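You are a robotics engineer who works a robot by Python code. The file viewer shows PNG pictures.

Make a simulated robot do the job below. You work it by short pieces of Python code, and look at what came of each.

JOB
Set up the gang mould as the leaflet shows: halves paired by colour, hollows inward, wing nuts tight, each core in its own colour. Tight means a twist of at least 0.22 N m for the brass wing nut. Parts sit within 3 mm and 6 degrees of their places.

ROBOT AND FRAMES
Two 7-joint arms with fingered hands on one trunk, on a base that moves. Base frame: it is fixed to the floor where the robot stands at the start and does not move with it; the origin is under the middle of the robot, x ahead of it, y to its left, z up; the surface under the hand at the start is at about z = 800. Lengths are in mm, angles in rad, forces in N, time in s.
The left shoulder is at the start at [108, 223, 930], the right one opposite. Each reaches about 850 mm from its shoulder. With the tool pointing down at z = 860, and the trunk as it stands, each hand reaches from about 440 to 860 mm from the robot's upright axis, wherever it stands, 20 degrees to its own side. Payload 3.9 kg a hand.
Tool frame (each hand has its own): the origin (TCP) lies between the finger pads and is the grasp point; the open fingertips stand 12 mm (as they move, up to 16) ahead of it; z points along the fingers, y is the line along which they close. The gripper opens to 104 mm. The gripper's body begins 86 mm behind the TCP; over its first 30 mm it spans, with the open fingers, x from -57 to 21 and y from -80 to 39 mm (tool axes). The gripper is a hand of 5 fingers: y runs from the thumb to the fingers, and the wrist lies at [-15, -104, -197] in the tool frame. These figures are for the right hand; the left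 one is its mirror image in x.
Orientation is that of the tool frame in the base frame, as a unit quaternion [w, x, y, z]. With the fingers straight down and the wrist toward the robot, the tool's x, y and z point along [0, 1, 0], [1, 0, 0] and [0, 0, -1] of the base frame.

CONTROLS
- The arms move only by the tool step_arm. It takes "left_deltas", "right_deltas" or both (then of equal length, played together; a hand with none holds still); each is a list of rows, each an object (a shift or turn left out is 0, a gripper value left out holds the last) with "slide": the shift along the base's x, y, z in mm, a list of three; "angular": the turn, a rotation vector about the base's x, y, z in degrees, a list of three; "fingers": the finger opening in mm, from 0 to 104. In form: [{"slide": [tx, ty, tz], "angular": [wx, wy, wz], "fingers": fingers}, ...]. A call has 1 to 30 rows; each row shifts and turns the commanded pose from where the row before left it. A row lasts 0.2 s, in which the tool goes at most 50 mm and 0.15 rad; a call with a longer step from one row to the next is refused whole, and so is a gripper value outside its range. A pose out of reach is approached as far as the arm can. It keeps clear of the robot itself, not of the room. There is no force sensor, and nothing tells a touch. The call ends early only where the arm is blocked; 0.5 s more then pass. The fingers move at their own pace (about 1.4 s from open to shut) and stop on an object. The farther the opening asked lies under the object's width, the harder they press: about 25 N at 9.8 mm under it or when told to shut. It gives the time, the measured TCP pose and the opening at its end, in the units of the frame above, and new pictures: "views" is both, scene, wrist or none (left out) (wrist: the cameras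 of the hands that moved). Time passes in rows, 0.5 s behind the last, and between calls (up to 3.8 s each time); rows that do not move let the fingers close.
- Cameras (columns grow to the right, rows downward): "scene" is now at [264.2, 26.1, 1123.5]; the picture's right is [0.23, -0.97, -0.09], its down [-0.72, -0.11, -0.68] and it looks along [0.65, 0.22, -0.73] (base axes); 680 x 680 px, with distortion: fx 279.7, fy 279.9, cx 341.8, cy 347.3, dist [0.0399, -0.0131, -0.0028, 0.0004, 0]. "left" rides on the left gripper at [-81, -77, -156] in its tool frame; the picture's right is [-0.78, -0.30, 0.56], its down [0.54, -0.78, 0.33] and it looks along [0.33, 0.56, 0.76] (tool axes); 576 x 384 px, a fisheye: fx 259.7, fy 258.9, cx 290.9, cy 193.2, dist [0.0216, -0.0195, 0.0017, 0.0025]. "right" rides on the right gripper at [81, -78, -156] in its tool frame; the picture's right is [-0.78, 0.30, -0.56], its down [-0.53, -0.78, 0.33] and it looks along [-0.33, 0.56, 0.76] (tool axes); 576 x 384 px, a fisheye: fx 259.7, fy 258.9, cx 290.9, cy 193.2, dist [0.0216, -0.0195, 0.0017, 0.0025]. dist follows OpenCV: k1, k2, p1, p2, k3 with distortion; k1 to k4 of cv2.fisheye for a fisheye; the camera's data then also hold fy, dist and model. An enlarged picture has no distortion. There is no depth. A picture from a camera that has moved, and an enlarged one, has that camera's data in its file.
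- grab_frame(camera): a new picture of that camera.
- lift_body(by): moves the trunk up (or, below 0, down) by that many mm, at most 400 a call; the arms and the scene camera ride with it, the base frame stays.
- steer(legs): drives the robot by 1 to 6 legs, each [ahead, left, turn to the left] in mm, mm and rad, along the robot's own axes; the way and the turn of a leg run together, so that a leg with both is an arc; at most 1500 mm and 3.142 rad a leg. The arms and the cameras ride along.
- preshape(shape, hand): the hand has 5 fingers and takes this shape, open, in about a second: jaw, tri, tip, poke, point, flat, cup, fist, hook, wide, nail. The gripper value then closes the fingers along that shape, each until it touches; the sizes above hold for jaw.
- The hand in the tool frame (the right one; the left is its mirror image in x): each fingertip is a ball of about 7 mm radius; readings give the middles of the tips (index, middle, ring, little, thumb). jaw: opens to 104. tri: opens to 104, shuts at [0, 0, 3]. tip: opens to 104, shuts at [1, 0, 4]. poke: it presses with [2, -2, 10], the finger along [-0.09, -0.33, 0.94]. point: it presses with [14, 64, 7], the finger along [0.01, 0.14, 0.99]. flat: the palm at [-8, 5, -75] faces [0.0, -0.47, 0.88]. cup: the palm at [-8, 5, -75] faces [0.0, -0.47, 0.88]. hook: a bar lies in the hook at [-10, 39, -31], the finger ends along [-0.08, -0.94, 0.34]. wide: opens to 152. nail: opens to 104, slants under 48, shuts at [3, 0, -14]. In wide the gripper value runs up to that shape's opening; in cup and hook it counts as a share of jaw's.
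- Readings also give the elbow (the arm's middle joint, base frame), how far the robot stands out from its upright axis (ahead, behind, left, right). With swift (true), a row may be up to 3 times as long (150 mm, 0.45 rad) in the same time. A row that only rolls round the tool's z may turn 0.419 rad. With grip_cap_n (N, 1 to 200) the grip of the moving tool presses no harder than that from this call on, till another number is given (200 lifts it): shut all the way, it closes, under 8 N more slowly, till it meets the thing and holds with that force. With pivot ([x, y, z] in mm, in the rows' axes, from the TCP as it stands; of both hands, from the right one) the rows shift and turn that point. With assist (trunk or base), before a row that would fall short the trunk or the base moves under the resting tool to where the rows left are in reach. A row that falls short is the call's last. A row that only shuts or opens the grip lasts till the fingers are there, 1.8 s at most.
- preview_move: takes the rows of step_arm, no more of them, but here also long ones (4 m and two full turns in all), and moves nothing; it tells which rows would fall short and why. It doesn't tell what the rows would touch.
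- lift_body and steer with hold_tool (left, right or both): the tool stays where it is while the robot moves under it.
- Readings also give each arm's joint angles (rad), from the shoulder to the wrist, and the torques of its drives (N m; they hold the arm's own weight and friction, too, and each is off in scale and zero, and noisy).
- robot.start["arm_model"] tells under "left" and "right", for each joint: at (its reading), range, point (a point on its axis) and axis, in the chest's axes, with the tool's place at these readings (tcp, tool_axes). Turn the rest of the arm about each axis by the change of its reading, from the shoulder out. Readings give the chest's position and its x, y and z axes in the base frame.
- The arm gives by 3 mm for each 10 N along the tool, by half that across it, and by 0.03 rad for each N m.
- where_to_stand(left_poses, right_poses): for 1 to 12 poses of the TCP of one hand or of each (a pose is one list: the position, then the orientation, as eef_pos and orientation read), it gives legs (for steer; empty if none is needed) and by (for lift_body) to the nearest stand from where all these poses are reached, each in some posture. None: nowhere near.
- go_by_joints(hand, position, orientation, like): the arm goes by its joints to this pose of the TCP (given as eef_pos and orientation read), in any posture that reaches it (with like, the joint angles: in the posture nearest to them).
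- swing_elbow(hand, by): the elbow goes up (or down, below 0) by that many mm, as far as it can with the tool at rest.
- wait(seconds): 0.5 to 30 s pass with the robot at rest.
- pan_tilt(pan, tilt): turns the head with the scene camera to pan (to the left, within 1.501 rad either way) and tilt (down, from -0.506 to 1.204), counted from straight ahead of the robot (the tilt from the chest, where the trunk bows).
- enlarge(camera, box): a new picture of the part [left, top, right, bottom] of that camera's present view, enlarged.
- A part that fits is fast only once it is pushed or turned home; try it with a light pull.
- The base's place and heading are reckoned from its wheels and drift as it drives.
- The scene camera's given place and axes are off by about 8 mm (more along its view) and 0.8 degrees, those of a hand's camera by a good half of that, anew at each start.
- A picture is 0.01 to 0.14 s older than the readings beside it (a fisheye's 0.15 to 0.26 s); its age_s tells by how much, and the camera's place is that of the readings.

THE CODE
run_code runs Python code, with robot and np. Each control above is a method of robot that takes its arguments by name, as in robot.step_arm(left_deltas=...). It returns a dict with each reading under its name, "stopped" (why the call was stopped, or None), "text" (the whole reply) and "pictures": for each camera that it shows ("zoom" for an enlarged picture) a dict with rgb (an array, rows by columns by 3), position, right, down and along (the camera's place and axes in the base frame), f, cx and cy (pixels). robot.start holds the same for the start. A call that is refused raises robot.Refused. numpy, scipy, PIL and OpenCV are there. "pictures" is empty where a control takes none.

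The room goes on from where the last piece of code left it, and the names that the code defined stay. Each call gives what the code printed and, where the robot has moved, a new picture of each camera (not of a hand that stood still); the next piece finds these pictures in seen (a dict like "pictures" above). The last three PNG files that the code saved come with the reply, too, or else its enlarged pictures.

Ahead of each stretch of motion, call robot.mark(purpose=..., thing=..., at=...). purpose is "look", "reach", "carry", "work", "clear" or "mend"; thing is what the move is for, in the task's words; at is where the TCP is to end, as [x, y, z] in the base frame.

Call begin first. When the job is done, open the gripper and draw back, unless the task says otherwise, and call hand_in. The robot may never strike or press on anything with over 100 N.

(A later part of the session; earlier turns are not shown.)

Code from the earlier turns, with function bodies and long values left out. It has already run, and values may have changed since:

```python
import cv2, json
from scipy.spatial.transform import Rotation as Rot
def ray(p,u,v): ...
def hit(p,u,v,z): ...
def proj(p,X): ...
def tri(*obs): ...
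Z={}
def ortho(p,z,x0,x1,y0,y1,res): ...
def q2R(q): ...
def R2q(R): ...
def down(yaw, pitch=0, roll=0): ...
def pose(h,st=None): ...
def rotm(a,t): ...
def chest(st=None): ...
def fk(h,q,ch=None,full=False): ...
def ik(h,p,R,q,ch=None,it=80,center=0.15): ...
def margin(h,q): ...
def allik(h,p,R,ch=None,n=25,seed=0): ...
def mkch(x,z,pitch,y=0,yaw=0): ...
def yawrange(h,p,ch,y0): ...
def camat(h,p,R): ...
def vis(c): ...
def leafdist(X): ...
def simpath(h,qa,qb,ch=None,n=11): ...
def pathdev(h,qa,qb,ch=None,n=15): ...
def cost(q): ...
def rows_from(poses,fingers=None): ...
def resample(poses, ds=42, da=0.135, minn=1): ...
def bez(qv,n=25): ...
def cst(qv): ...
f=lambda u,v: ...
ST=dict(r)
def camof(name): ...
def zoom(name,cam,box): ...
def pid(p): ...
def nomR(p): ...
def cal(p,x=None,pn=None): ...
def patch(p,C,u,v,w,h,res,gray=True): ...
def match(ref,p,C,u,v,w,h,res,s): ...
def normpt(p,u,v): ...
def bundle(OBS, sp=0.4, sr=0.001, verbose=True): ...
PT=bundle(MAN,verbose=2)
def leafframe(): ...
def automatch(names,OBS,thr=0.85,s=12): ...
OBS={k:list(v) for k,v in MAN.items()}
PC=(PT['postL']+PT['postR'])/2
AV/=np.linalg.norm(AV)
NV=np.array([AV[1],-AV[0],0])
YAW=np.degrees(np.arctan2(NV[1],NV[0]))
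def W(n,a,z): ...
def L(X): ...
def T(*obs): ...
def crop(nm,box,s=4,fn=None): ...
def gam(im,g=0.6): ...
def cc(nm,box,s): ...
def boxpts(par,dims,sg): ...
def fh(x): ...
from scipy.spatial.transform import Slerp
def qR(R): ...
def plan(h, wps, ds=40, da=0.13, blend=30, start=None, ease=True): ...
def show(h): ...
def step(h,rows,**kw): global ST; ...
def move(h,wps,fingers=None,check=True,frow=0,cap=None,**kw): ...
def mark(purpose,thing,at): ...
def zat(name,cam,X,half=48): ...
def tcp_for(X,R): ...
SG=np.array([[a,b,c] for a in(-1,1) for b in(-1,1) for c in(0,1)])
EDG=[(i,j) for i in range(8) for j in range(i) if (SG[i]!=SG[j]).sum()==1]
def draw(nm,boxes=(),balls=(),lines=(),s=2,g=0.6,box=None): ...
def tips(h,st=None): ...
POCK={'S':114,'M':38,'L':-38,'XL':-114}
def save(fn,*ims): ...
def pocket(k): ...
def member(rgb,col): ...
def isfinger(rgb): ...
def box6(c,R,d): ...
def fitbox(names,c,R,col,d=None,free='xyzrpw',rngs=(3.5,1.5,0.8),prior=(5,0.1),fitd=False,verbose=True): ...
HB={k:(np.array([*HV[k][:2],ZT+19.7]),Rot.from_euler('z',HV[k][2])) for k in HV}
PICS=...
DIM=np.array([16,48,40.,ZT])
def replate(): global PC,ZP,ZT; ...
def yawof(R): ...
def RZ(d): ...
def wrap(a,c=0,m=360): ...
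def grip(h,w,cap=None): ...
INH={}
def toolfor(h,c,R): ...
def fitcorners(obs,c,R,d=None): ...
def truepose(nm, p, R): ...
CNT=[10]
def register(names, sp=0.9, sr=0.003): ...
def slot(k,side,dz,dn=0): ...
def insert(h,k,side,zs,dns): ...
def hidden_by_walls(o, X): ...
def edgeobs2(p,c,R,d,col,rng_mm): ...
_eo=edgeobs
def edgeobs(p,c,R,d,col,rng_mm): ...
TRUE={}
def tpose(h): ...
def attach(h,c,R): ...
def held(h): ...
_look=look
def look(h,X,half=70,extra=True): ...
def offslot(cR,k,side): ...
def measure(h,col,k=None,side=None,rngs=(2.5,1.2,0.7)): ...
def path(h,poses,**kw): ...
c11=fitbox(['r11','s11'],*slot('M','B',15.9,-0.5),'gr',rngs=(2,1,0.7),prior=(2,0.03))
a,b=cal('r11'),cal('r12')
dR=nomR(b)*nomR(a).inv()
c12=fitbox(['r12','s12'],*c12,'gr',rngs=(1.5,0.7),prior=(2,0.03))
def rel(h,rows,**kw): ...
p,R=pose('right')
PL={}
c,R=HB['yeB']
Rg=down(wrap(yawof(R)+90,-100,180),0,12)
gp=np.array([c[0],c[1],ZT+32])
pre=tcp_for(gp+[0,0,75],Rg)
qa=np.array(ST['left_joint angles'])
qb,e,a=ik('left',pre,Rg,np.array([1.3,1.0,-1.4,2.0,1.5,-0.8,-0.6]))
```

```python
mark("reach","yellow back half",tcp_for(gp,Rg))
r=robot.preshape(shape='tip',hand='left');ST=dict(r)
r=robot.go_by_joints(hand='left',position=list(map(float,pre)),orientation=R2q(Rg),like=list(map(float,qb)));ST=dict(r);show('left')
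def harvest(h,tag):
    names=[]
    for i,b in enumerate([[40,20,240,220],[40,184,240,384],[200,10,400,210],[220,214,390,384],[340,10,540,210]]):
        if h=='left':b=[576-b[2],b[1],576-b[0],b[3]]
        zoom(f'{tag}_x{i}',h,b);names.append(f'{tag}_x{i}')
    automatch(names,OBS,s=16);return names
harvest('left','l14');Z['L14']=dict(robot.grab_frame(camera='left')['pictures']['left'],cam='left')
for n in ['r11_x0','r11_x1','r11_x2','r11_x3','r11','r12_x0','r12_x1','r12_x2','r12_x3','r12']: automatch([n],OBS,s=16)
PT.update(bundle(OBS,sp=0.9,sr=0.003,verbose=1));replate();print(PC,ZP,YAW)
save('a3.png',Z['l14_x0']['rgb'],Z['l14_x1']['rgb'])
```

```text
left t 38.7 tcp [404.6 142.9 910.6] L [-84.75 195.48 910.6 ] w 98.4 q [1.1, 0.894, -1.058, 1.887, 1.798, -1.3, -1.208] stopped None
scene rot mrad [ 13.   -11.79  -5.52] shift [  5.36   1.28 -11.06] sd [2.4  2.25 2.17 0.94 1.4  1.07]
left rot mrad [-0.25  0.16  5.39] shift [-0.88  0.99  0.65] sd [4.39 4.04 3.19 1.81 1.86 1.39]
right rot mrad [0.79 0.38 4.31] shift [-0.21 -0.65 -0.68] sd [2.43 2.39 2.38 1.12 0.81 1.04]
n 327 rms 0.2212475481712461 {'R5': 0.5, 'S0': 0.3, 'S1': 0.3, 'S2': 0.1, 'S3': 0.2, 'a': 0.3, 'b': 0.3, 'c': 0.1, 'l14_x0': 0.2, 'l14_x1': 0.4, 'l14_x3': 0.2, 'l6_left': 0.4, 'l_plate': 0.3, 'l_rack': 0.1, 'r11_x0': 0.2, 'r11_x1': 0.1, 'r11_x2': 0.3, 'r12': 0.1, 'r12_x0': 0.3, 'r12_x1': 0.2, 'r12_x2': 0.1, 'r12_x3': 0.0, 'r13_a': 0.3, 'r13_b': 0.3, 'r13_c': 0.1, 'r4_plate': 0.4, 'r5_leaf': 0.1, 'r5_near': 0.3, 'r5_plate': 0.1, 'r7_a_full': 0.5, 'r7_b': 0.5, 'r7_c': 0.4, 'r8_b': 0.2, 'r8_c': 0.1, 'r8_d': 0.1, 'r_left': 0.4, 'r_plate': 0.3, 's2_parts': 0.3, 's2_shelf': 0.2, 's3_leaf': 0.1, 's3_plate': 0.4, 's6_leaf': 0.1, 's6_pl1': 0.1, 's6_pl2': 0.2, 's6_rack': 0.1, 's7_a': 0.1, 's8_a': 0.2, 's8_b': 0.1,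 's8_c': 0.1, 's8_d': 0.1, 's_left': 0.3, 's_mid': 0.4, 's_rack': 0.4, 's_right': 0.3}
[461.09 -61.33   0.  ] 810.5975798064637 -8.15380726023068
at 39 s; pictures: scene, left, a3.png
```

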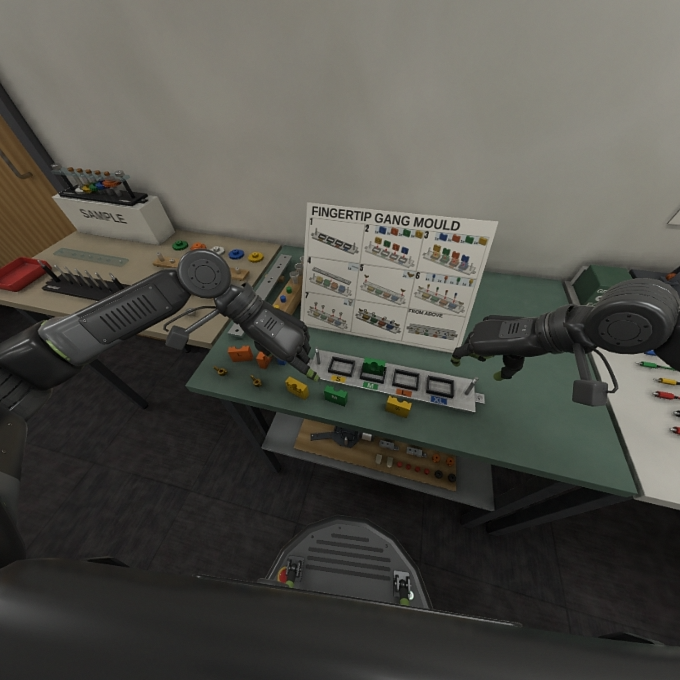

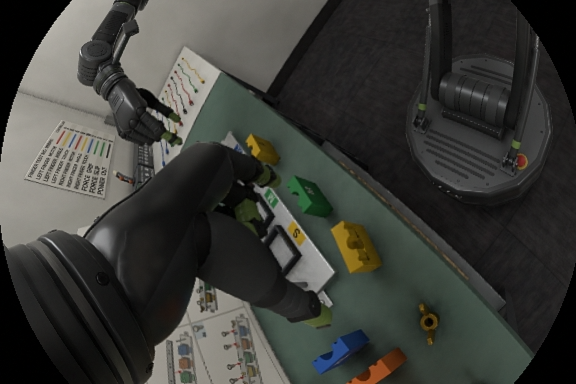

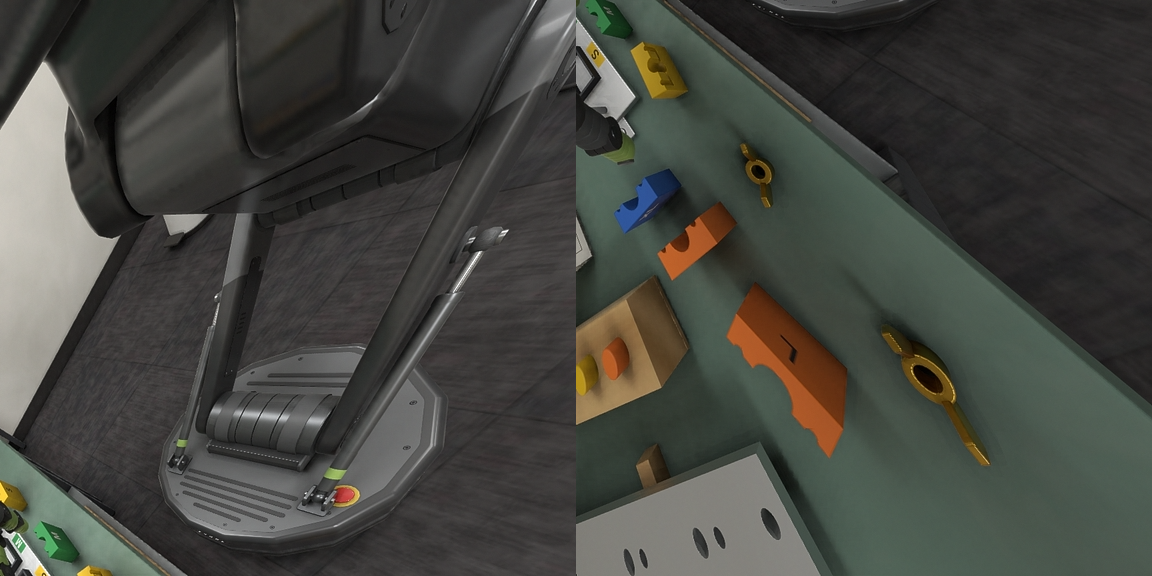

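```python
def refit(k,extra=()):
    PICS[k]=PICS[k]+[e for e in extra if e not in PICS[k]];c,R=HB[k]
    HB[k]=fitbox(PICS[k],np.array([c[0],c[1],ZT+20]),R,k[:2],free='xyw',rngs=(3,1.5,0.8))
zat('l14_y','left',HB['yeB'][0],55)
refit('yeB',['l14_y'])
for k in ('orB','orF','blB'):refit(k,['l14_x1'])
for k in ('grF','yeF'):refit(k,['r13_a','s13'])
TRUE['left']=(ST['time_s'],truepose('l14_x0',*pose('left')));print(TRUE['left'][1][0]-pose('left')[0])
def graspfor(h,k,yc,roll):
    c,R=HB[k];Rg=down(wrap(yawof(R)+90,yc,180),0,roll if h=='left' else -roll);return tcp_for([c[0],c[1],ZT+32],Rg),Rg
g,Rg=graspfor('left','yeB',-100,12)
mark("reach","yellow back half",g)
move('left',[(g+[0,0,20],Rg),(g,Rg)],fingers=62,ds=20,blend=5)
grip('left',38,cap=14)
attach('left',*HB['yeB'])
pt,Rt=toolfor('left',*slot('S','B',15,-1));p,R=pose('left')
mark("carry","yellow back half",toolfor('left',*slot('S','B',0))[0])
print(L(p),L(pt))
move('left',[(p+[0,0,45],R),(W(-45,120,pt[2]+22),Rt),(pt+[0,0,16],Rt),(pt,Rt)],ds=30,blend=22)
cR=measure('left','ye','S','B',rngs=(4,2,1,0.7))
```

```text
fit ye n [69, 64, 39, 53, 49, 86] med px 0.38 L [-84.88 194.78 820.6 ] rpy [  0.     0.   163.78] 
  fit or n [57, 53, 32, 51, 26] med px 0.37 L [-18.33 302.19 820.6 ] rpy [  0.     0.   -88.85] 
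  fit or n [55, 55, 32, 57, 46] med px 0.46 L [-26.39 363.28 820.6 ] rpy [ 0.    0.   19.37] 
  fit bl n [61, 54, 30, 49, 19, 20] med px 0.11 L [  2.98 262.73 820.6 ] rpy [  0.    0.  -86.6] 
  fit gr n [51, 50, 42, 15, 52, 29, 21, 54] med px 0.37 L [-82.24 105.74 820.6 ] rpy [ 0.    0.   -6.92] 
  fit ye n [58, 33, 35, 49, 33, 51, 49] med px 0.4 L [-75.97 -29.39 820.6 ] rpy [ 0.    0.   -7.71] 
[ 0.12 -0.29 -0.05]
left t 40.1 tcp [401.6 143.1 834.3] L [-87.88 193.93 834.3 ] w 50.5 q [0.958, 0.874, -1.103, 1.827, 1.705, -1.194, -1.319] stopped None
   err [-2.52 -0.67 -1.23] [ 0.13 -0.01 -0.11] rows 5
left t 41.6 tcp [401.5 143.3 834.7] L [-88.01 194.11 834.7 ] w 41.0 q [0.958, 0.876, -1.103, 1.829, 1.705, -1.194, -1.318] stopped None
   tips [-0.5, 24.9, 4.1] [-0.3, -32.7, 2.6]
[-88.01 194.11 834.7 ] [  4.48 112.48 859.7 ]
left t 43.7 tcp [483.9  48.8 861.9] L [  6.96 112.25 861.9 ] w 41.6 q [1.105, 0.572, -1.145, 1.616, 1.501, -1.126, -0.923] stopped None
   err [ 2.42 -0.58  2.2 ] [-0.05 -0.   -0.15] rows 8
  reg left pts 8 edges 172 corr [ 3.57 -0.72  0.36 -0.69  0.78 -0.58] med 0.11
  reg scene pts 28 edges 192 corr [ 0.21 -0.59  0.27 -0.09 -0.05  0.03] med 0.09
  true-read [0.39 0.03 0.88]
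  fit ye n [67, 44] med px 0.34 L [  9.79 114.21 848.91] rpy [  0.09   0.22 179.57] 
  off slot [ 1.49  0.21 18.31] rot [-0.09 -0.22 -0.43]
at 44 s; pictures: scene, left, m13.png
```

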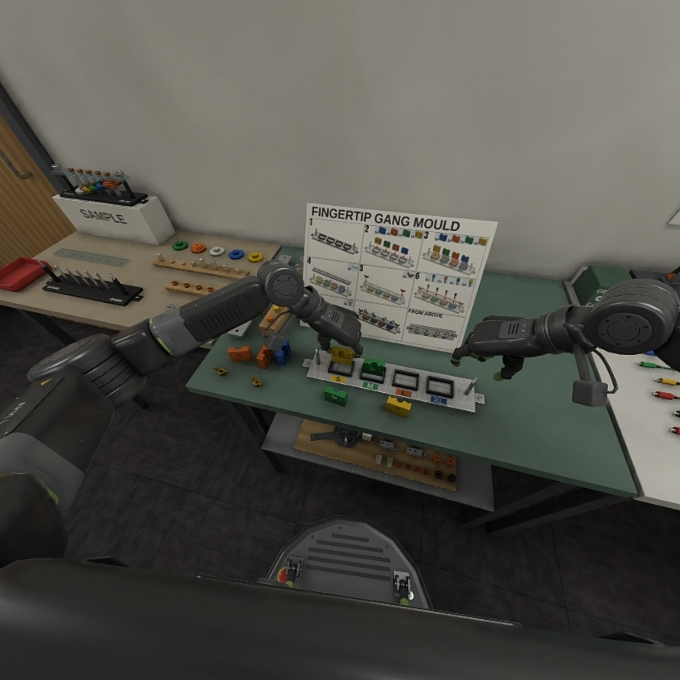

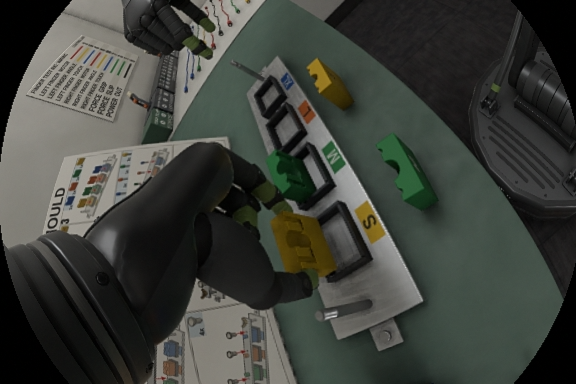

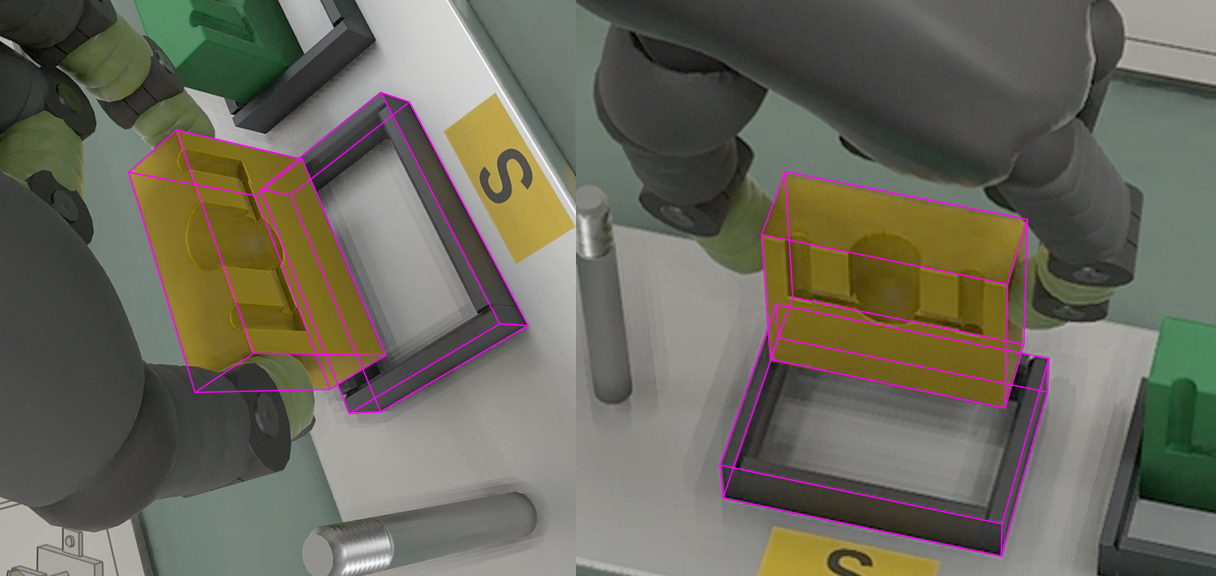

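```python
CMD={h:pose(h) for h in ('left','right')}
def step(h,rows,**kw):
    global ST
    for i in range(0,len(rows),30):
        r=robot.step_arm(**{h+'_deltas':rows[i:i+30]},**kw);ST=dict(r)
        p,R=CMD[h]
        for d in rows[i:i+30]:
            p=p+np.array(d.get('slide',[0,0,0]));R=Rot.from_rotvec(d.get('angular',[0,0,0]),degrees=True)*R
        CMD[h]=(p,R)
        if r['stopped']: print('STOPPED',r['stopped']);break
    return r
def show(h):
    p,R=pose(h);t=ST[h+'_fingertips']
    print(h,'t',ST['time_s'],'L',L(p),'read-cmd',p-CMD[h][0],(R*CMD[h][1].inv()).as_rotvec(degrees=True),'w',ST[h+'_width'],t[0],t[4],'q',np.round(ST[h+'_joint angles'],2),'chest',ST['chest position'],ST['stopped'] or '')
def grip(h,w,cap=None):
    step(h,[{'fingers':float(w)}],**({'grip_cap_n':cap} if cap else {}));show(h)
insert('left','S','B',[16,13,9,5,1,0,0],[-1.3,-1.3,-1.3,-0.5,0.5,0.8,0.8])
cR=measure('left','ye','S','B')
```

```text
left t 45.2 L [  5.7  112.58 843.8 ] read-cmd [-0.55  0.66  0.2 ] [-0.18 -0.2   0.14] w 41.6 [0.2, 25.5, 3.6] [-0.3, -32.7, 2.6] q [ 1.07  0.57 -1.15  1.61  1.48 -1.1  -0.93] chest [-14.7, -0.5, 1160.8] 
  reg scene pts 30 edges 191 corr [ 0.14 -0.61  0.24 -0.1  -0.05  0.02] med 0.09
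  reg left pts 5 edges 143 corr [ 2.3  -0.66 -1.32 -0.1   1.78 -1.16] med 0.1
  true-read [0.6  1.52 0.56]
  fit ye n [54, 35] med px 0.28 L [  7.67 114.53 830.72] rpy [  -0.19   -0.26 -179.71] 
  off slot [-0.63  0.53  0.12] rot [0.19 0.26 0.29]
at 45 s; pictures: scene, left, m14.png
```

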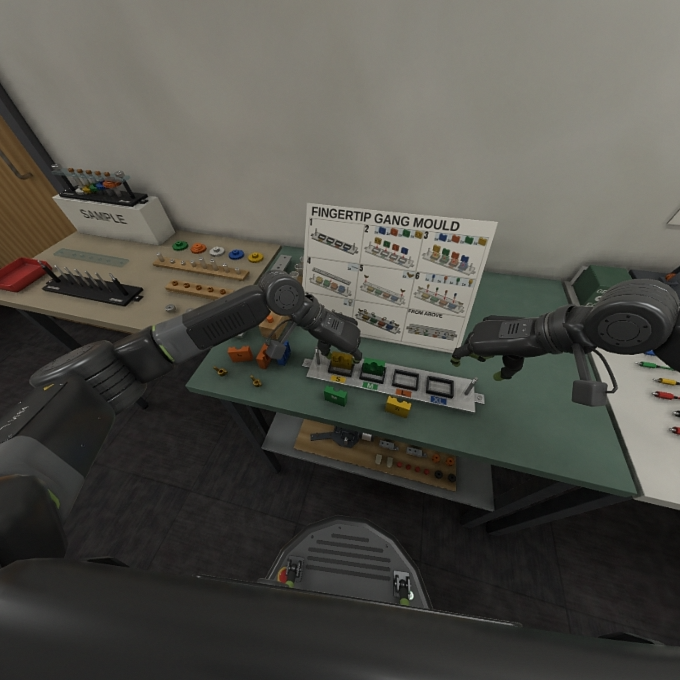

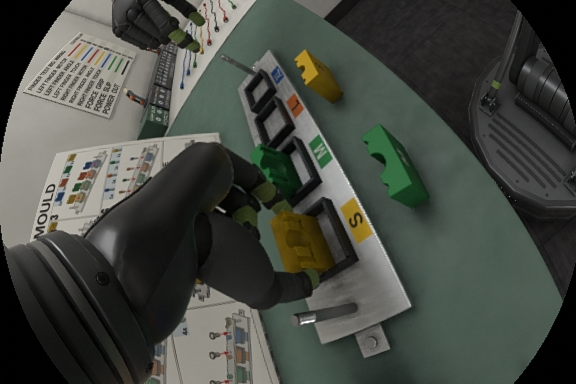

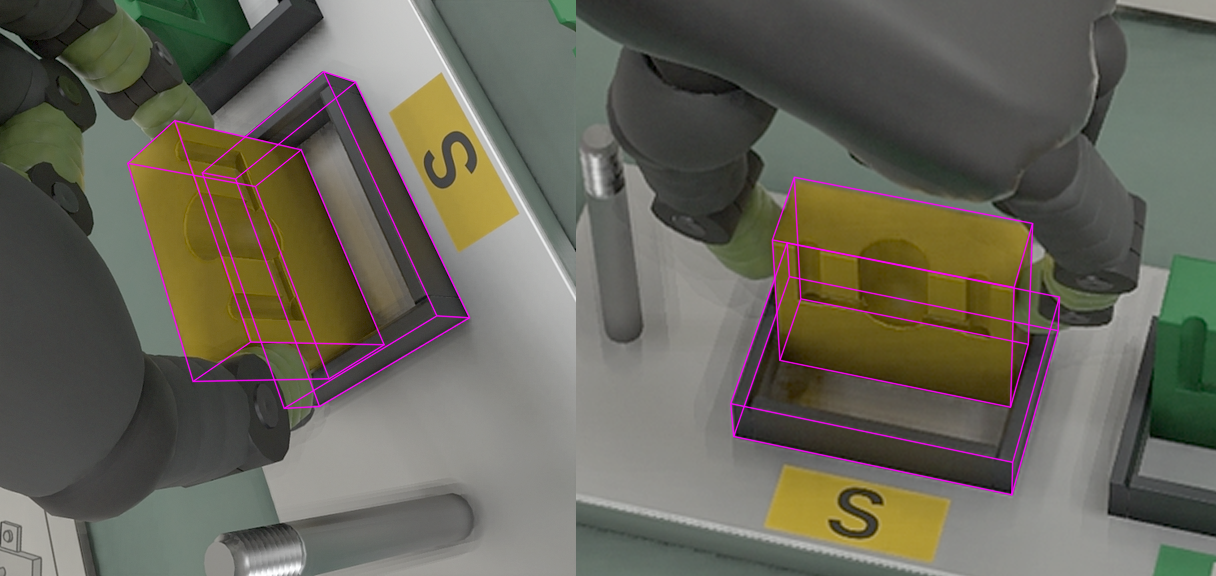

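```python
rel('left',[(1.3,-0.4,0)])
cR=measure('left','ye','S','B')
```

```text
left t 45.8 L [  7.27 111.49 845.4 ] read-cmd [-0.38 -0.06  1.8 ] [-0.17 -0.09  0.14] w 42.2 [0.2, 25.5, 3.6] [-1.7, -31.6, 3.3] q [ 1.08  0.57 -1.15  1.6   1.48 -1.1  -0.94] chest [-14.7, -0.4, 1160.7] 
  reg scene pts 30 edges 190 corr [ 0.12 -0.58  0.29 -0.11 -0.05 -0.04] med 0.1
  reg left pts 5 edges 134 corr [ 2.85 -0.42 -2.06  1.13  0.48 -0.19] med 0.1
  true-read [-0.75  0.45 -0.71]
  fit ye n [55, 34] med px 0.16 L [  8.31 114.31 830.43] rpy [  -0.     -1.08 -179.57] 
  off slot [ 0.01  0.31 -0.16] rot [-0.    1.08  0.43]
at 46 s; pictures: scene, m15.png
```

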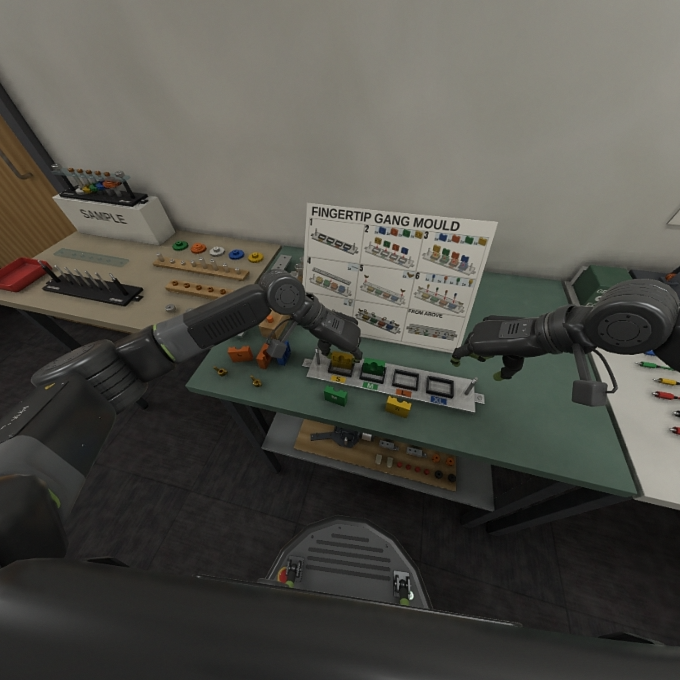

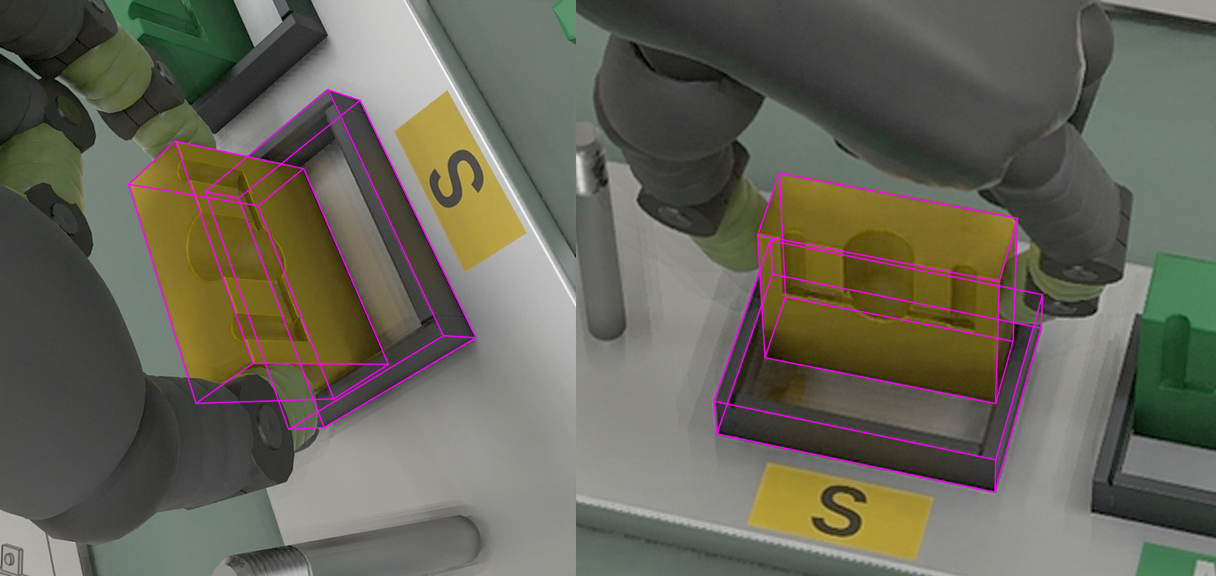

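```python
OFF={'left':np.zeros(3),'right':np.zeros(3)}
def tpose(h):
    t=TRUE.get(h)
    if t and t[0]==ST['time_s']: return t[1]
    return CMD[h][0]+OFF[h],CMD[h][1]
def look(h,X,half=70,extra=True):
    N=_look(h,X,half,extra);TRUE[h]=(ST['time_s'],truepose(N[0],*pose(h)));OFF[h]=TRUE[h][1][0]-CMD[h][0]
    print('  true-read',TRUE[h][1][0]-pose(h)[0],'true-cmd',OFF[h]);return N
def mrows(h,wps,fingers=None,frow=0,**kw):
    ps=plan(h,wps,start=tpose(h),**kw);rows=rows_from(ps)
    if fingers is not None: rows[min(frow,len(rows)-1)]['fingers']=float(fingers)
    return rows,ps
def run(h,rows,cap=None):
    t=robot.preview_move(**{h+'_deltas':rows[:30]})['text']
    if not t.startswith('every'): print(t);raise RuntimeError('not in reach')
    step(h,rows,**({'grip_cap_n':cap} if cap else {}));show(h)
def move(h,wps,fingers=None,frow=0,cap=None,tail=(),**kw):
    rows,ps=mrows(h,wps,fingers,frow,**kw)
    if tail: rows+=rows_from([ps[-1]]+list(tail))
    run(h,rows,cap)
OFF['left']=TRUE['left'][1][0]-CMD['left'][0];print(OFF)
p,R=tpose('left');mark("clear","yellow back half",p+[0,0,45])
grip('left',53)
g,Rg=graspfor('left','orB',0,12)
mark("reach","orange back half",g)
move('left',[(p+[0,0,52],R),(g+[0,0,62],Rg),(g+[0,0,22],Rg)],fingers=62,frow=2,blend=22,tail=[(g+[0,0,9],Rg),(g,Rg)])
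zat('l16','left',HB['orB'][0],75);zat('s16','scene',HB['orB'][0],57);zat('s16b','scene',W(0,76,830),57)
```

```text
{'left': array([-1.13,  0.38,  1.09]), 'right': array([0., 0., 0.])}
left t 47.3 L [  6.7  112.62 843.2 ] read-cmd [-0.78  1.14 -0.4 ] [-0.17 -0.09  0.14] w 52.5 [-0.2, 33.0, 3.7] [-0.8, -35.4, 2.9] q [ 1.08  0.57 -1.15  1.6   1.48 -1.1  -0.94] chest [-14.3, -0.4, 1160.7] 
left t 51.4 L [-16.8  304.12 834.1 ] read-cmd [ 0.74  2.69 -0.34] [ 0.17 -0.43  0.11] w 59.7 [0.0, 37.8, 4.4] [0.6, -38.3, 3.1] q [ 0.88  0.89 -1.09  1.98  0.5  -1.34  0.83] chest [-15.4, -1.0, 1162.9]
at 51 s; pictures: scene, left, 183_zoom.png, 185_zoom.png, 187_zoom.png
```

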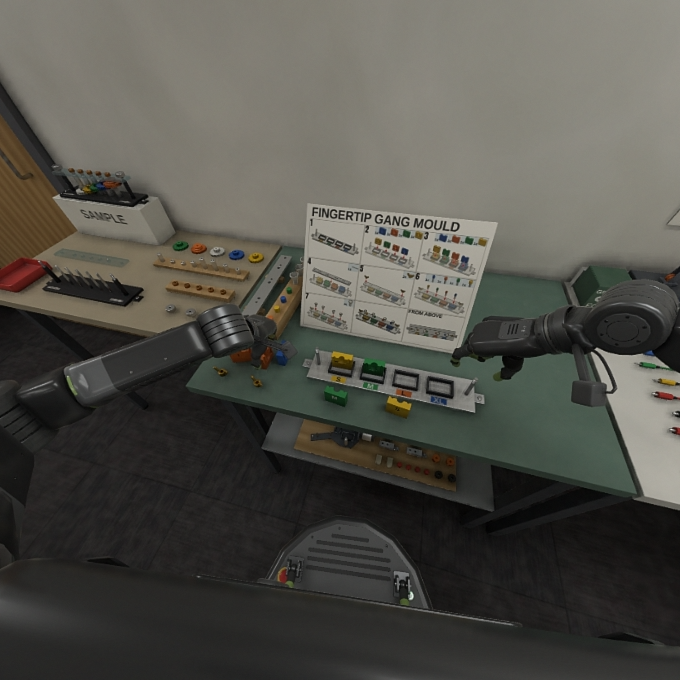

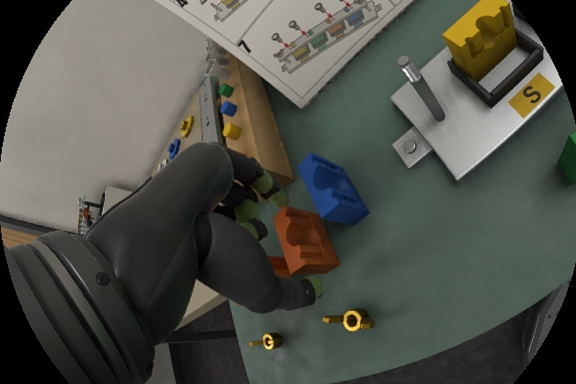

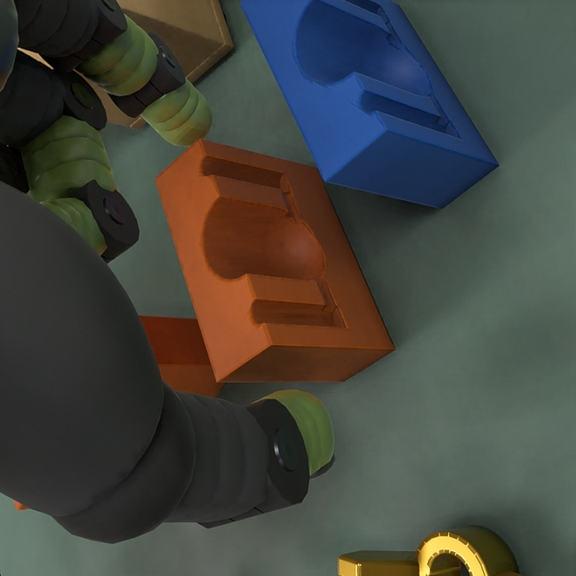

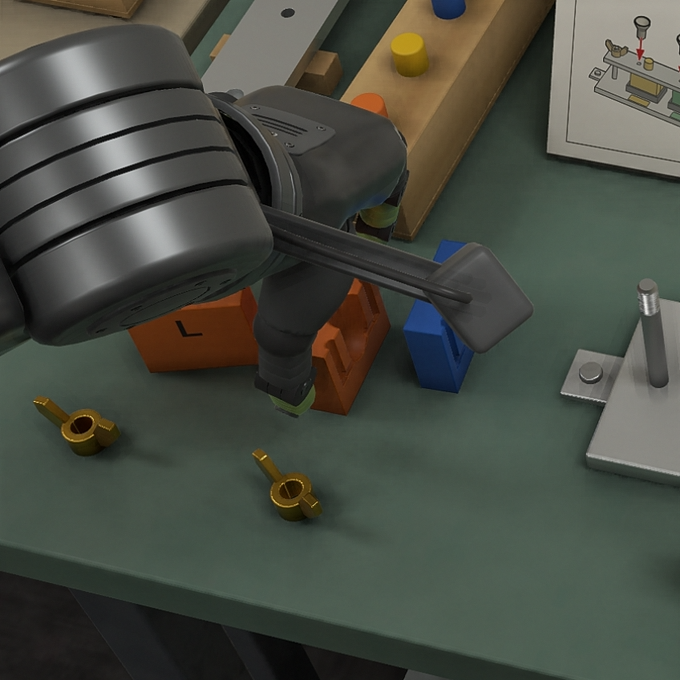

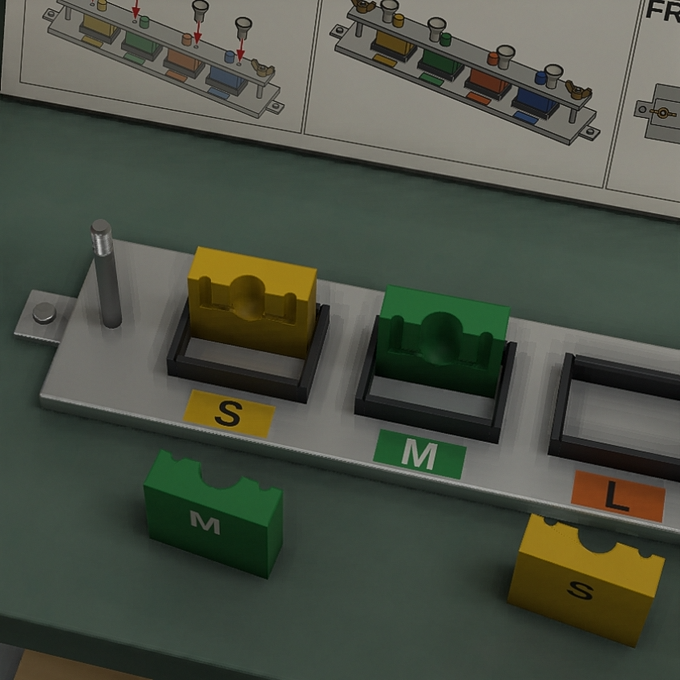

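```python
def step2(lrows,rrows,**kw):
    global ST
    n=max(len(lrows),len(rrows));lrows=list(lrows)+[{'slide':[0.,0.,0.]}]*(n-len(lrows));rrows=list(rrows)+[{'slide':[0.,0.,0.]}]*(n-len(rrows))
    t=robot.preview_move(left_deltas=lrows,right_deltas=rrows)['text']
    if not t.startswith('every'): print(t);raise RuntimeError('not in reach')
    r=robot.step_arm(left_deltas=lrows,right_deltas=rrows,**kw);ST=dict(r)
    for h,rows in (('left',lrows),('right',rrows)):
        p,R=CMD[h]
        for d in rows:
            p=p+np.array(d.get('slide',[0,0,0]));R=Rot.from_rotvec(d.get('angular',[0,0,0]),degrees=True)*R
        CMD[h]=(p,R);show(h)
def inhand(h,k,col=None):
    # part's pose in the tool frame from the hand camera alone
    CNT[0]+=1;nm=f'{h[0]}{CNT[0]}';c,R=HB[k];zat(nm,h,c,75);cR=fitbox([nm],c,R,col or k[:2],rngs=(4,2,1,0.7),prior=(3,0.02))
    p,Rt=pose(h);INH[h]=(Rt.inv().apply(cR[0]-p),Rt.inv()*cR[1]);print('  top-8 in tool',Rt.inv().apply(cR[0]+[0,0,12]-p))
register(['s16b']);offslot(fitbox(['s16b'],*slot('S','B',0),'ye',free='xyw',rngs=(2,1,0.7)),'S','B');offslot(fitbox(['s16b'],*slot('M','B',0),'gr',free='xyw',rngs=(2,1,0.7)),'M','B')
grip('left',38,cap=14)
inhand('left','orB')
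pt,Rt=toolfor('left',*slot('L','B',15,-1));p,R=tpose('left')
mark("carry","orange back half",toolfor('left',*slot('L','B',0))[0])
lr,_=mrows('left',[(p+[0,0,55],R),(W(-12,200,920),Slerp([0,1],Rot.concatenate([R,Rt]))(0.45)),(pt+[0,0,42],Rt),(pt,Rt)],blend=25)
rr,_=mrows('right',[(W(-60,-280,925),down(60,0,-10))],ds=25)
step2(lr,rr)
cR=measure('left','or','L','B',rngs=(4,2,1,0.7))
```

```text
reg scene pts 2 edges 117 corr [ 0.2  -0.69  0.28 -0.08 -0.02 -0.02] med 0.08
  fit ye n [47] med px 0.1 L [  7.76 114.38 830.6 ] rpy [   0.      0.   -179.51] 
  off slot [-0.54  0.38  0.  ] rot [0.   0.   0.49]
  fit gr n [45] med px 0.04 L [  7.72  38.36 830.6 ] rpy [   0.     0.  -179.3] 
  off slot [-0.58  0.36  0.  ] rot [0.  0.  0.7]
left t 52.5 L [-17.05 303.78 833.9 ] read-cmd [ 0.44  2.39 -0.54] [ 0.17 -0.43  0.11] w 43.5 [0.6, 28.9, 4.4] [0.1, -28.3, 2.8] q [ 0.88  0.89 -1.09  1.99  0.5  -1.34  0.83] chest [-15.4, -1.0, 1162.8] 
  fit or n [71] med px 0.25 L [-15.57 303.51 821.32] rpy [ -0.47   0.97 -89.45] 
  top-8 in tool [-0.43  1.47  0.52]
left t 57.0 L [  7.26 -35.8  856.7 ] read-cmd [-1.58  1.08 -0.37] [-0.4  -0.17  0.17] w 42.8 [0.6, 28.9, 4.4] [-2.1, -27.9, 3.2] q [ 1.14  0.24 -1.24  1.5   1.31 -1.06 -0.66] chest [-14.6, -2.6, 1162.0] 
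right t 57.0 L [ -62.5  -277.24  922.3 ] read-cmd [-2.09  3.09 -2.7 ] [ 0.25  0.19 -0.13] w 58.6 [-0.5, 35.7, 4.1] [-0.1, -36.7, 3.1] q [ 1.42  1.62 -1.52  2.19  1.71 -0.8  -0.63] chest [-14.6, -2.6, 1162.0] 
  reg scene pts 22 edges 168 corr [ 0.14 -0.62  0.2  -0.09 -0.   -0.07] med 0.1
  reg left pts 5 edges 235 corr [ 1.11 -1.17  0.28  0.74  0.95  0.26] med 0.1
  true-read [ 0.32  0.51 -0.74] true-cmd [-1.26  1.58 -1.11]
  fit or n [73, 49] med px 0.23 L [  6.1  -37.67 844.58] rpy [   1.61   -0.63 -177.45] 
  off slot [-2.2   0.33 13.98] rot [-1.62  0.59  2.56]
at 57 s; pictures: scene, right, left, m17.png
```

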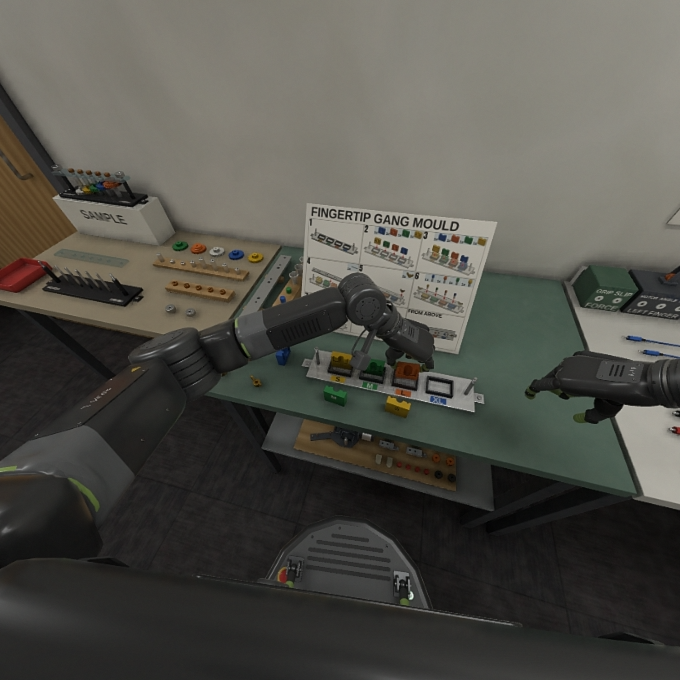

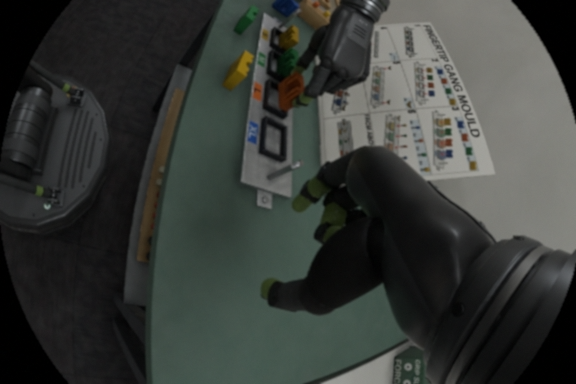

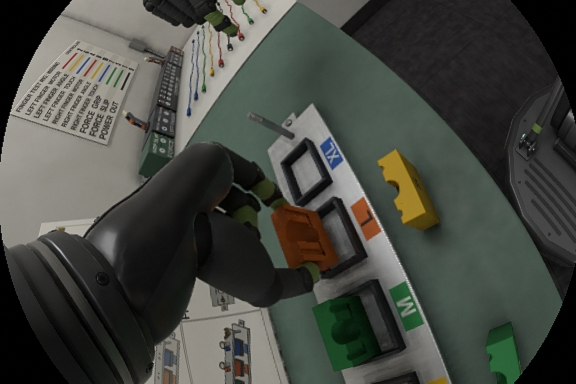

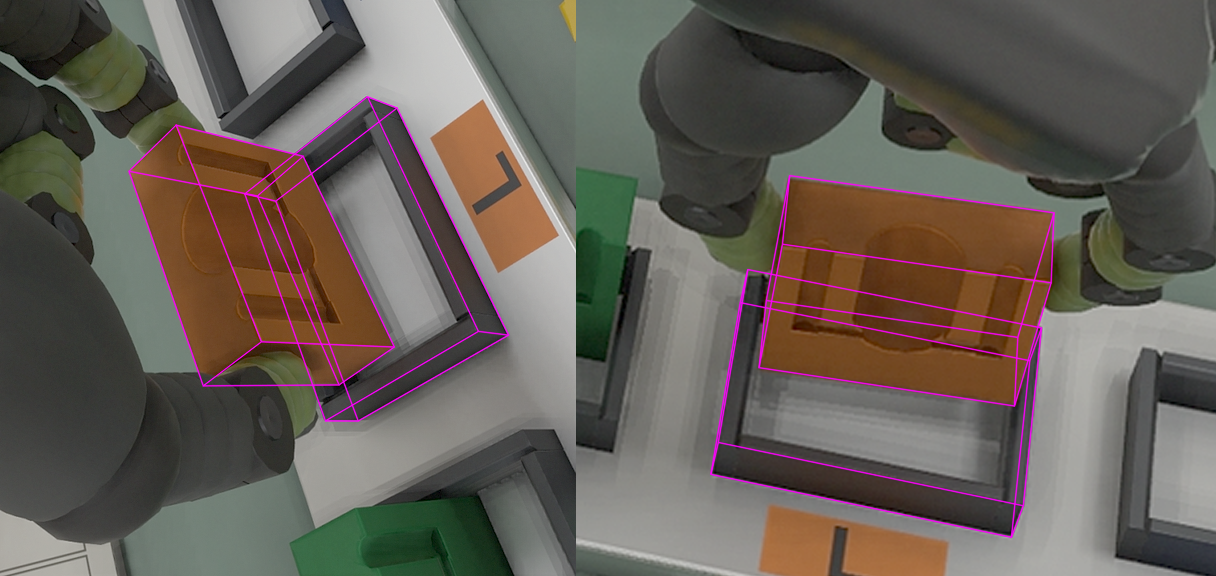

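```python
insert('left','L','B',[14.2,12,8,4,1,0,0],[-1.2,-1.2,-1,-0.3,0.6,1.0,1.0])
cR=measure('left','or','L','B')
```

```text
left t 58.5 L [ 11.97 -36.24 844.5 ] read-cmd [-0.03  1.13  1.33] [-0.19  0.04  0.03] w 42.8 [0.6, 28.9, 4.4] [-1.1, -27.8, 2.9] q [ 1.14  0.21 -1.26  1.44  1.32 -1.07 -0.74] chest [-15.0, -2.6, 1162.0] 
  reg scene pts 24 edges 172 corr [ 0.2  -0.64  0.36 -0.07 -0.01  0.05] med 0.1
  reg left pts 3 edges 217 corr [ 3.68 -0.77 -0.23  1.9   0.44 -0.91] med 0.07
  true-read [-1.51  1.05 -0.65] true-cmd [-1.54  2.18  0.68]
  fit or n [63, 47] med px 0.32 L [  9.13 -38.29 831.06] rpy [ -0.47  -4.63 179.01] 
  off slot [ 0.83 -0.29  0.46] rot [ 0.51  4.63 -1.01]
at 59 s; pictures: scene, left, m18.png
```

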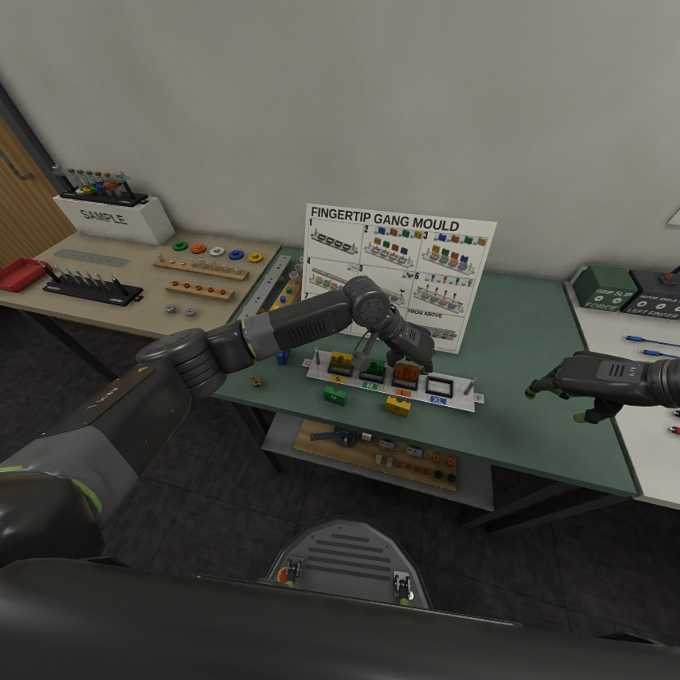

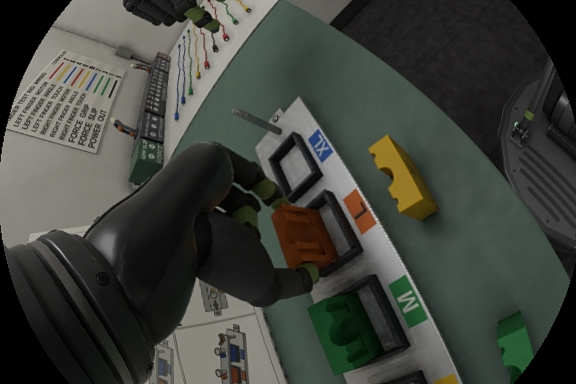

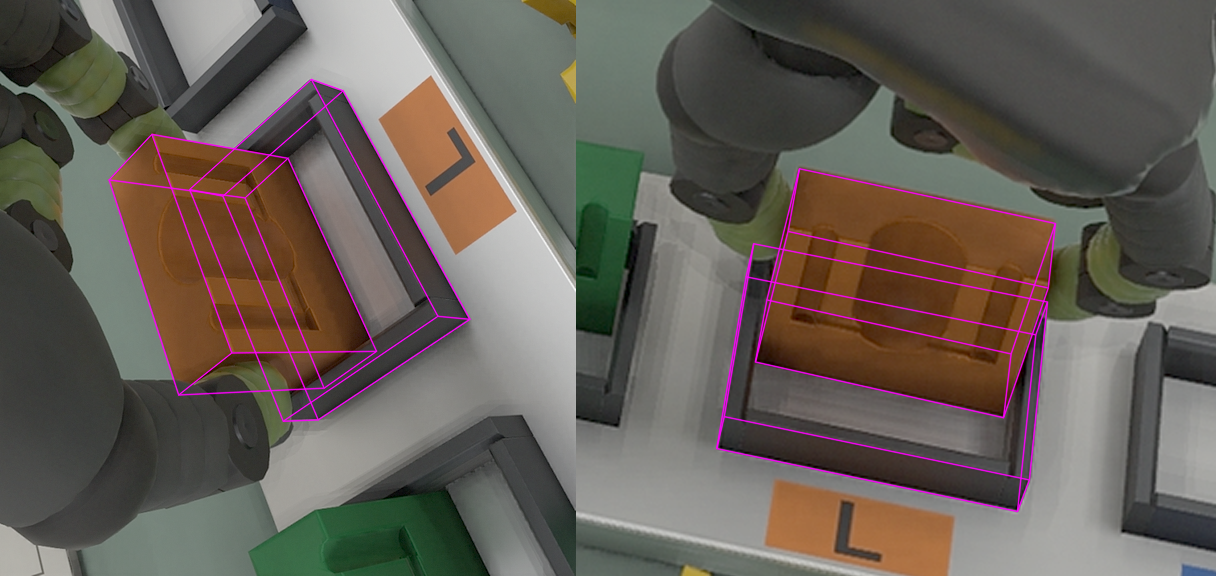

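```python
p,R=tpose('left');mark("clear","orange back half",p+[0,0,50])
grip('left',53)
g,Rg=graspfor('left','blB',0,12)
mark("reach","blue back half",g)
move('left',[(p+[0,0,55],R),(g+[0,0,64],Rg),(g+[0,0,22],Rg)],fingers=62,frow=2,blend=22,tail=[(g+[0,0,9],Rg),(g,Rg)])
zat('s19','scene',W(0,0,830),57);register(['s19']);offslot(fitbox(['s19'],*slot('L','B',0),'or',free='xyw',rngs=(2,1,0.7)),'L','B')
inhand('left','blB')
```

```text
left t 60.0 L [ 12.27 -36.9  843.5 ] read-cmd [0.17 0.43 0.33] [-0.19  0.04  0.03] w 53.3 [0.0, 33.5, 4.3] [-0.4, -34.8, 2.5] q [ 1.14  0.21 -1.26  1.44  1.32 -1.07 -0.74] chest [-14.6, -2.7, 1162.0] 
left t 64.3 L [  6.84 261.14 834.8 ] read-cmd [ 2.11  0.69 -0.06] [-0.14 -0.12 -0.23] w 61.0 [-0.4, 37.9, 3.6] [-0.1, -39.3, 3.6] q [ 0.95  0.74 -1.14  1.91  0.47 -1.43  0.89] chest [-14.7, -1.5, 1162.8] 
  reg scene pts 2 edges 141 corr [ 0.27 -0.75  0.6  -0.09 -0.02 -0.03] med 0.11
  fit or n [47] med px 0.17 L [  7.04 -38.08 830.6 ] rpy [  0.     0.   179.66] 
  off slot [-1.26 -0.08  0.  ] rot [ 0.    0.   -0.34]
  fit bl n [87] med px 0.13 L [  1.86 264.69 820.43] rpy [ -0.19  -0.23 -86.59] 
  top-8 in tool [ 3.25 -4.78  3.1 ]
at 64 s; pictures: scene, left, 221_zoom.png, 223_zoom.png
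```

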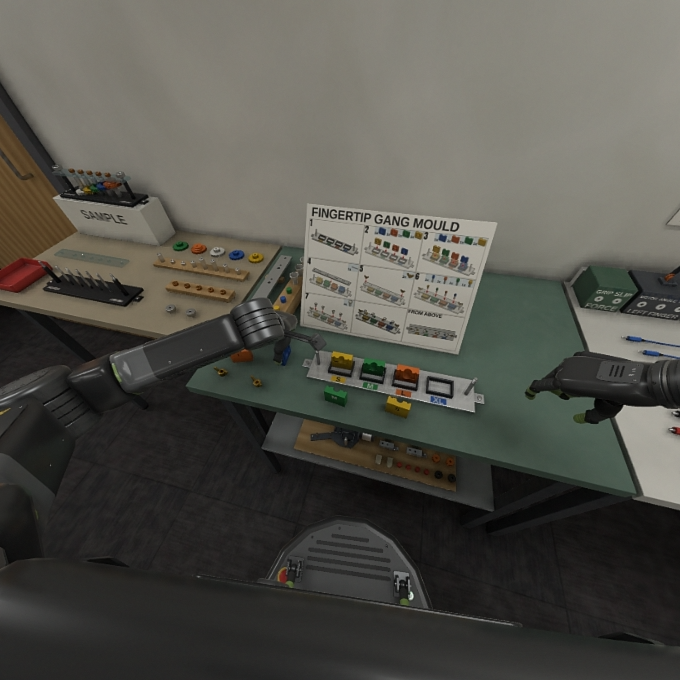

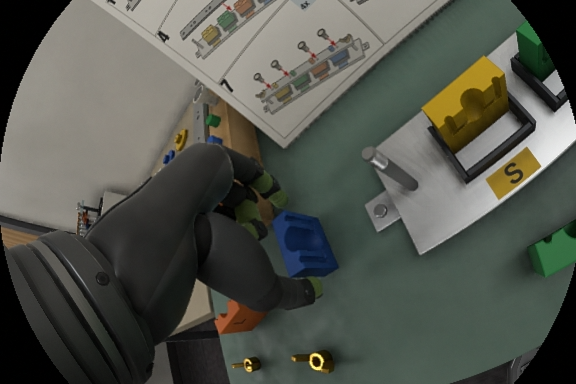

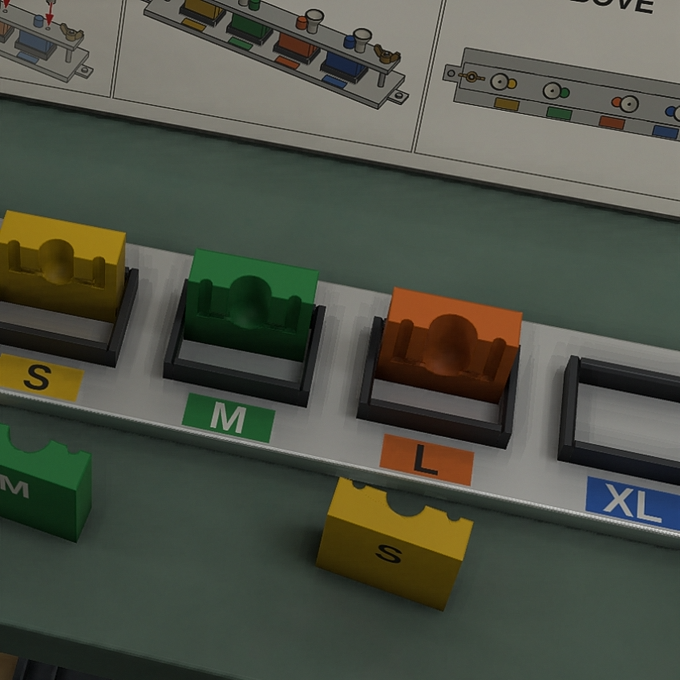

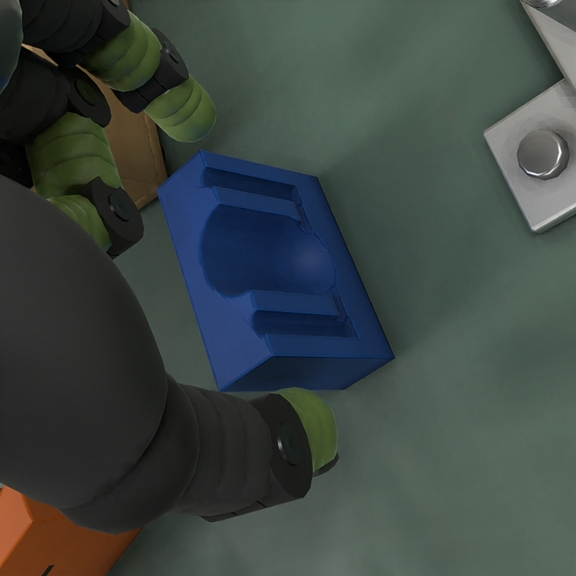

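```python
def centre_grip(h,k,w=38,cap=14,zt=2.5):
    off=INH[h][0]+INH[h][1].apply([0,0,12])-[0,0,zt];d=CMD[h][1].apply(off)
    rows=[{'slide':[float(x) for x in d]}] if np.linalg.norm(d[:2])>2.0 else []
    step(h,rows+[{'fingers':float(w)}],grip_cap_n=cap);show(h);inhand(h,k)
centre_grip('left','blB')
OFF['left']=np.array([-1.2,1.7,-0.3])
pt,Rt=toolfor('left',*slot('XL','B',15.5,-1));p,R=tpose('left')
mark("carry","blue back half",toolfor('left',*slot('XL','B',0))[0])
move('left',[(p+[0,0,80],R),(W(0,150,922),Slerp([0,1],Rot.concatenate([R,Rt]))(0.4)),(pt+[0,0,42],Rt),(pt,Rt)],blend=25)
cR=measure('left','bl','XL','B',rngs=(4,2,1,0.7))
```

```text
left t 65.8 L [  0.6 265.9 834.9] read-cmd [ 1.05  2.55 -0.05] [-0.06 -0.05 -0.22] w 42.2 [-0.3, 26.7, 3.9] [-0.2, -30.1, 3.2] q [ 0.94  0.76 -1.14  1.92  0.47 -1.43  0.9 ] chest [-14.8, -1.5, 1162.8] 
  fit bl n [71] med px 0.15 L [  1.03 263.09 819.9 ] rpy [ -0.79  -0.22 -86.36] 
  top-8 in tool [-3.39  0.27  2.35]
left t 69.7 L [  11.66 -113.76  858.9 ] read-cmd [ 0.34  1.26 -2.5 ] [-0.    0.14  0.34] w 42.1 [-0.3, 26.7, 3.9] [0.0, -31.9, 2.6] q [ 1.17  0.02 -1.28  1.33  1.24 -1.04 -0.62] chest [-15.8, -2.6, 1161.4] 
  reg scene pts 19 edges 154 corr [ 0.24 -0.66  0.31 -0.08 -0.04  0.06] med 0.11
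  reg left pts 3 edges 172 corr [ 2.72 -1.4   0.12 -0.26  0.05 -1.76] med 0.09
  true-read [-0.67  0.54  1.59] true-cmd [-0.33  1.8  -0.91]
  fit bl n [75, 45] med px 0.43 L [   9.86 -113.6   845.78] rpy [ -0.01   0.42 179.11] 
  off slot [ 1.56  0.4  15.18] rot [ 0.01 -0.42 -0.89]
at 70 s; pictures: scene, left, m21.png
```

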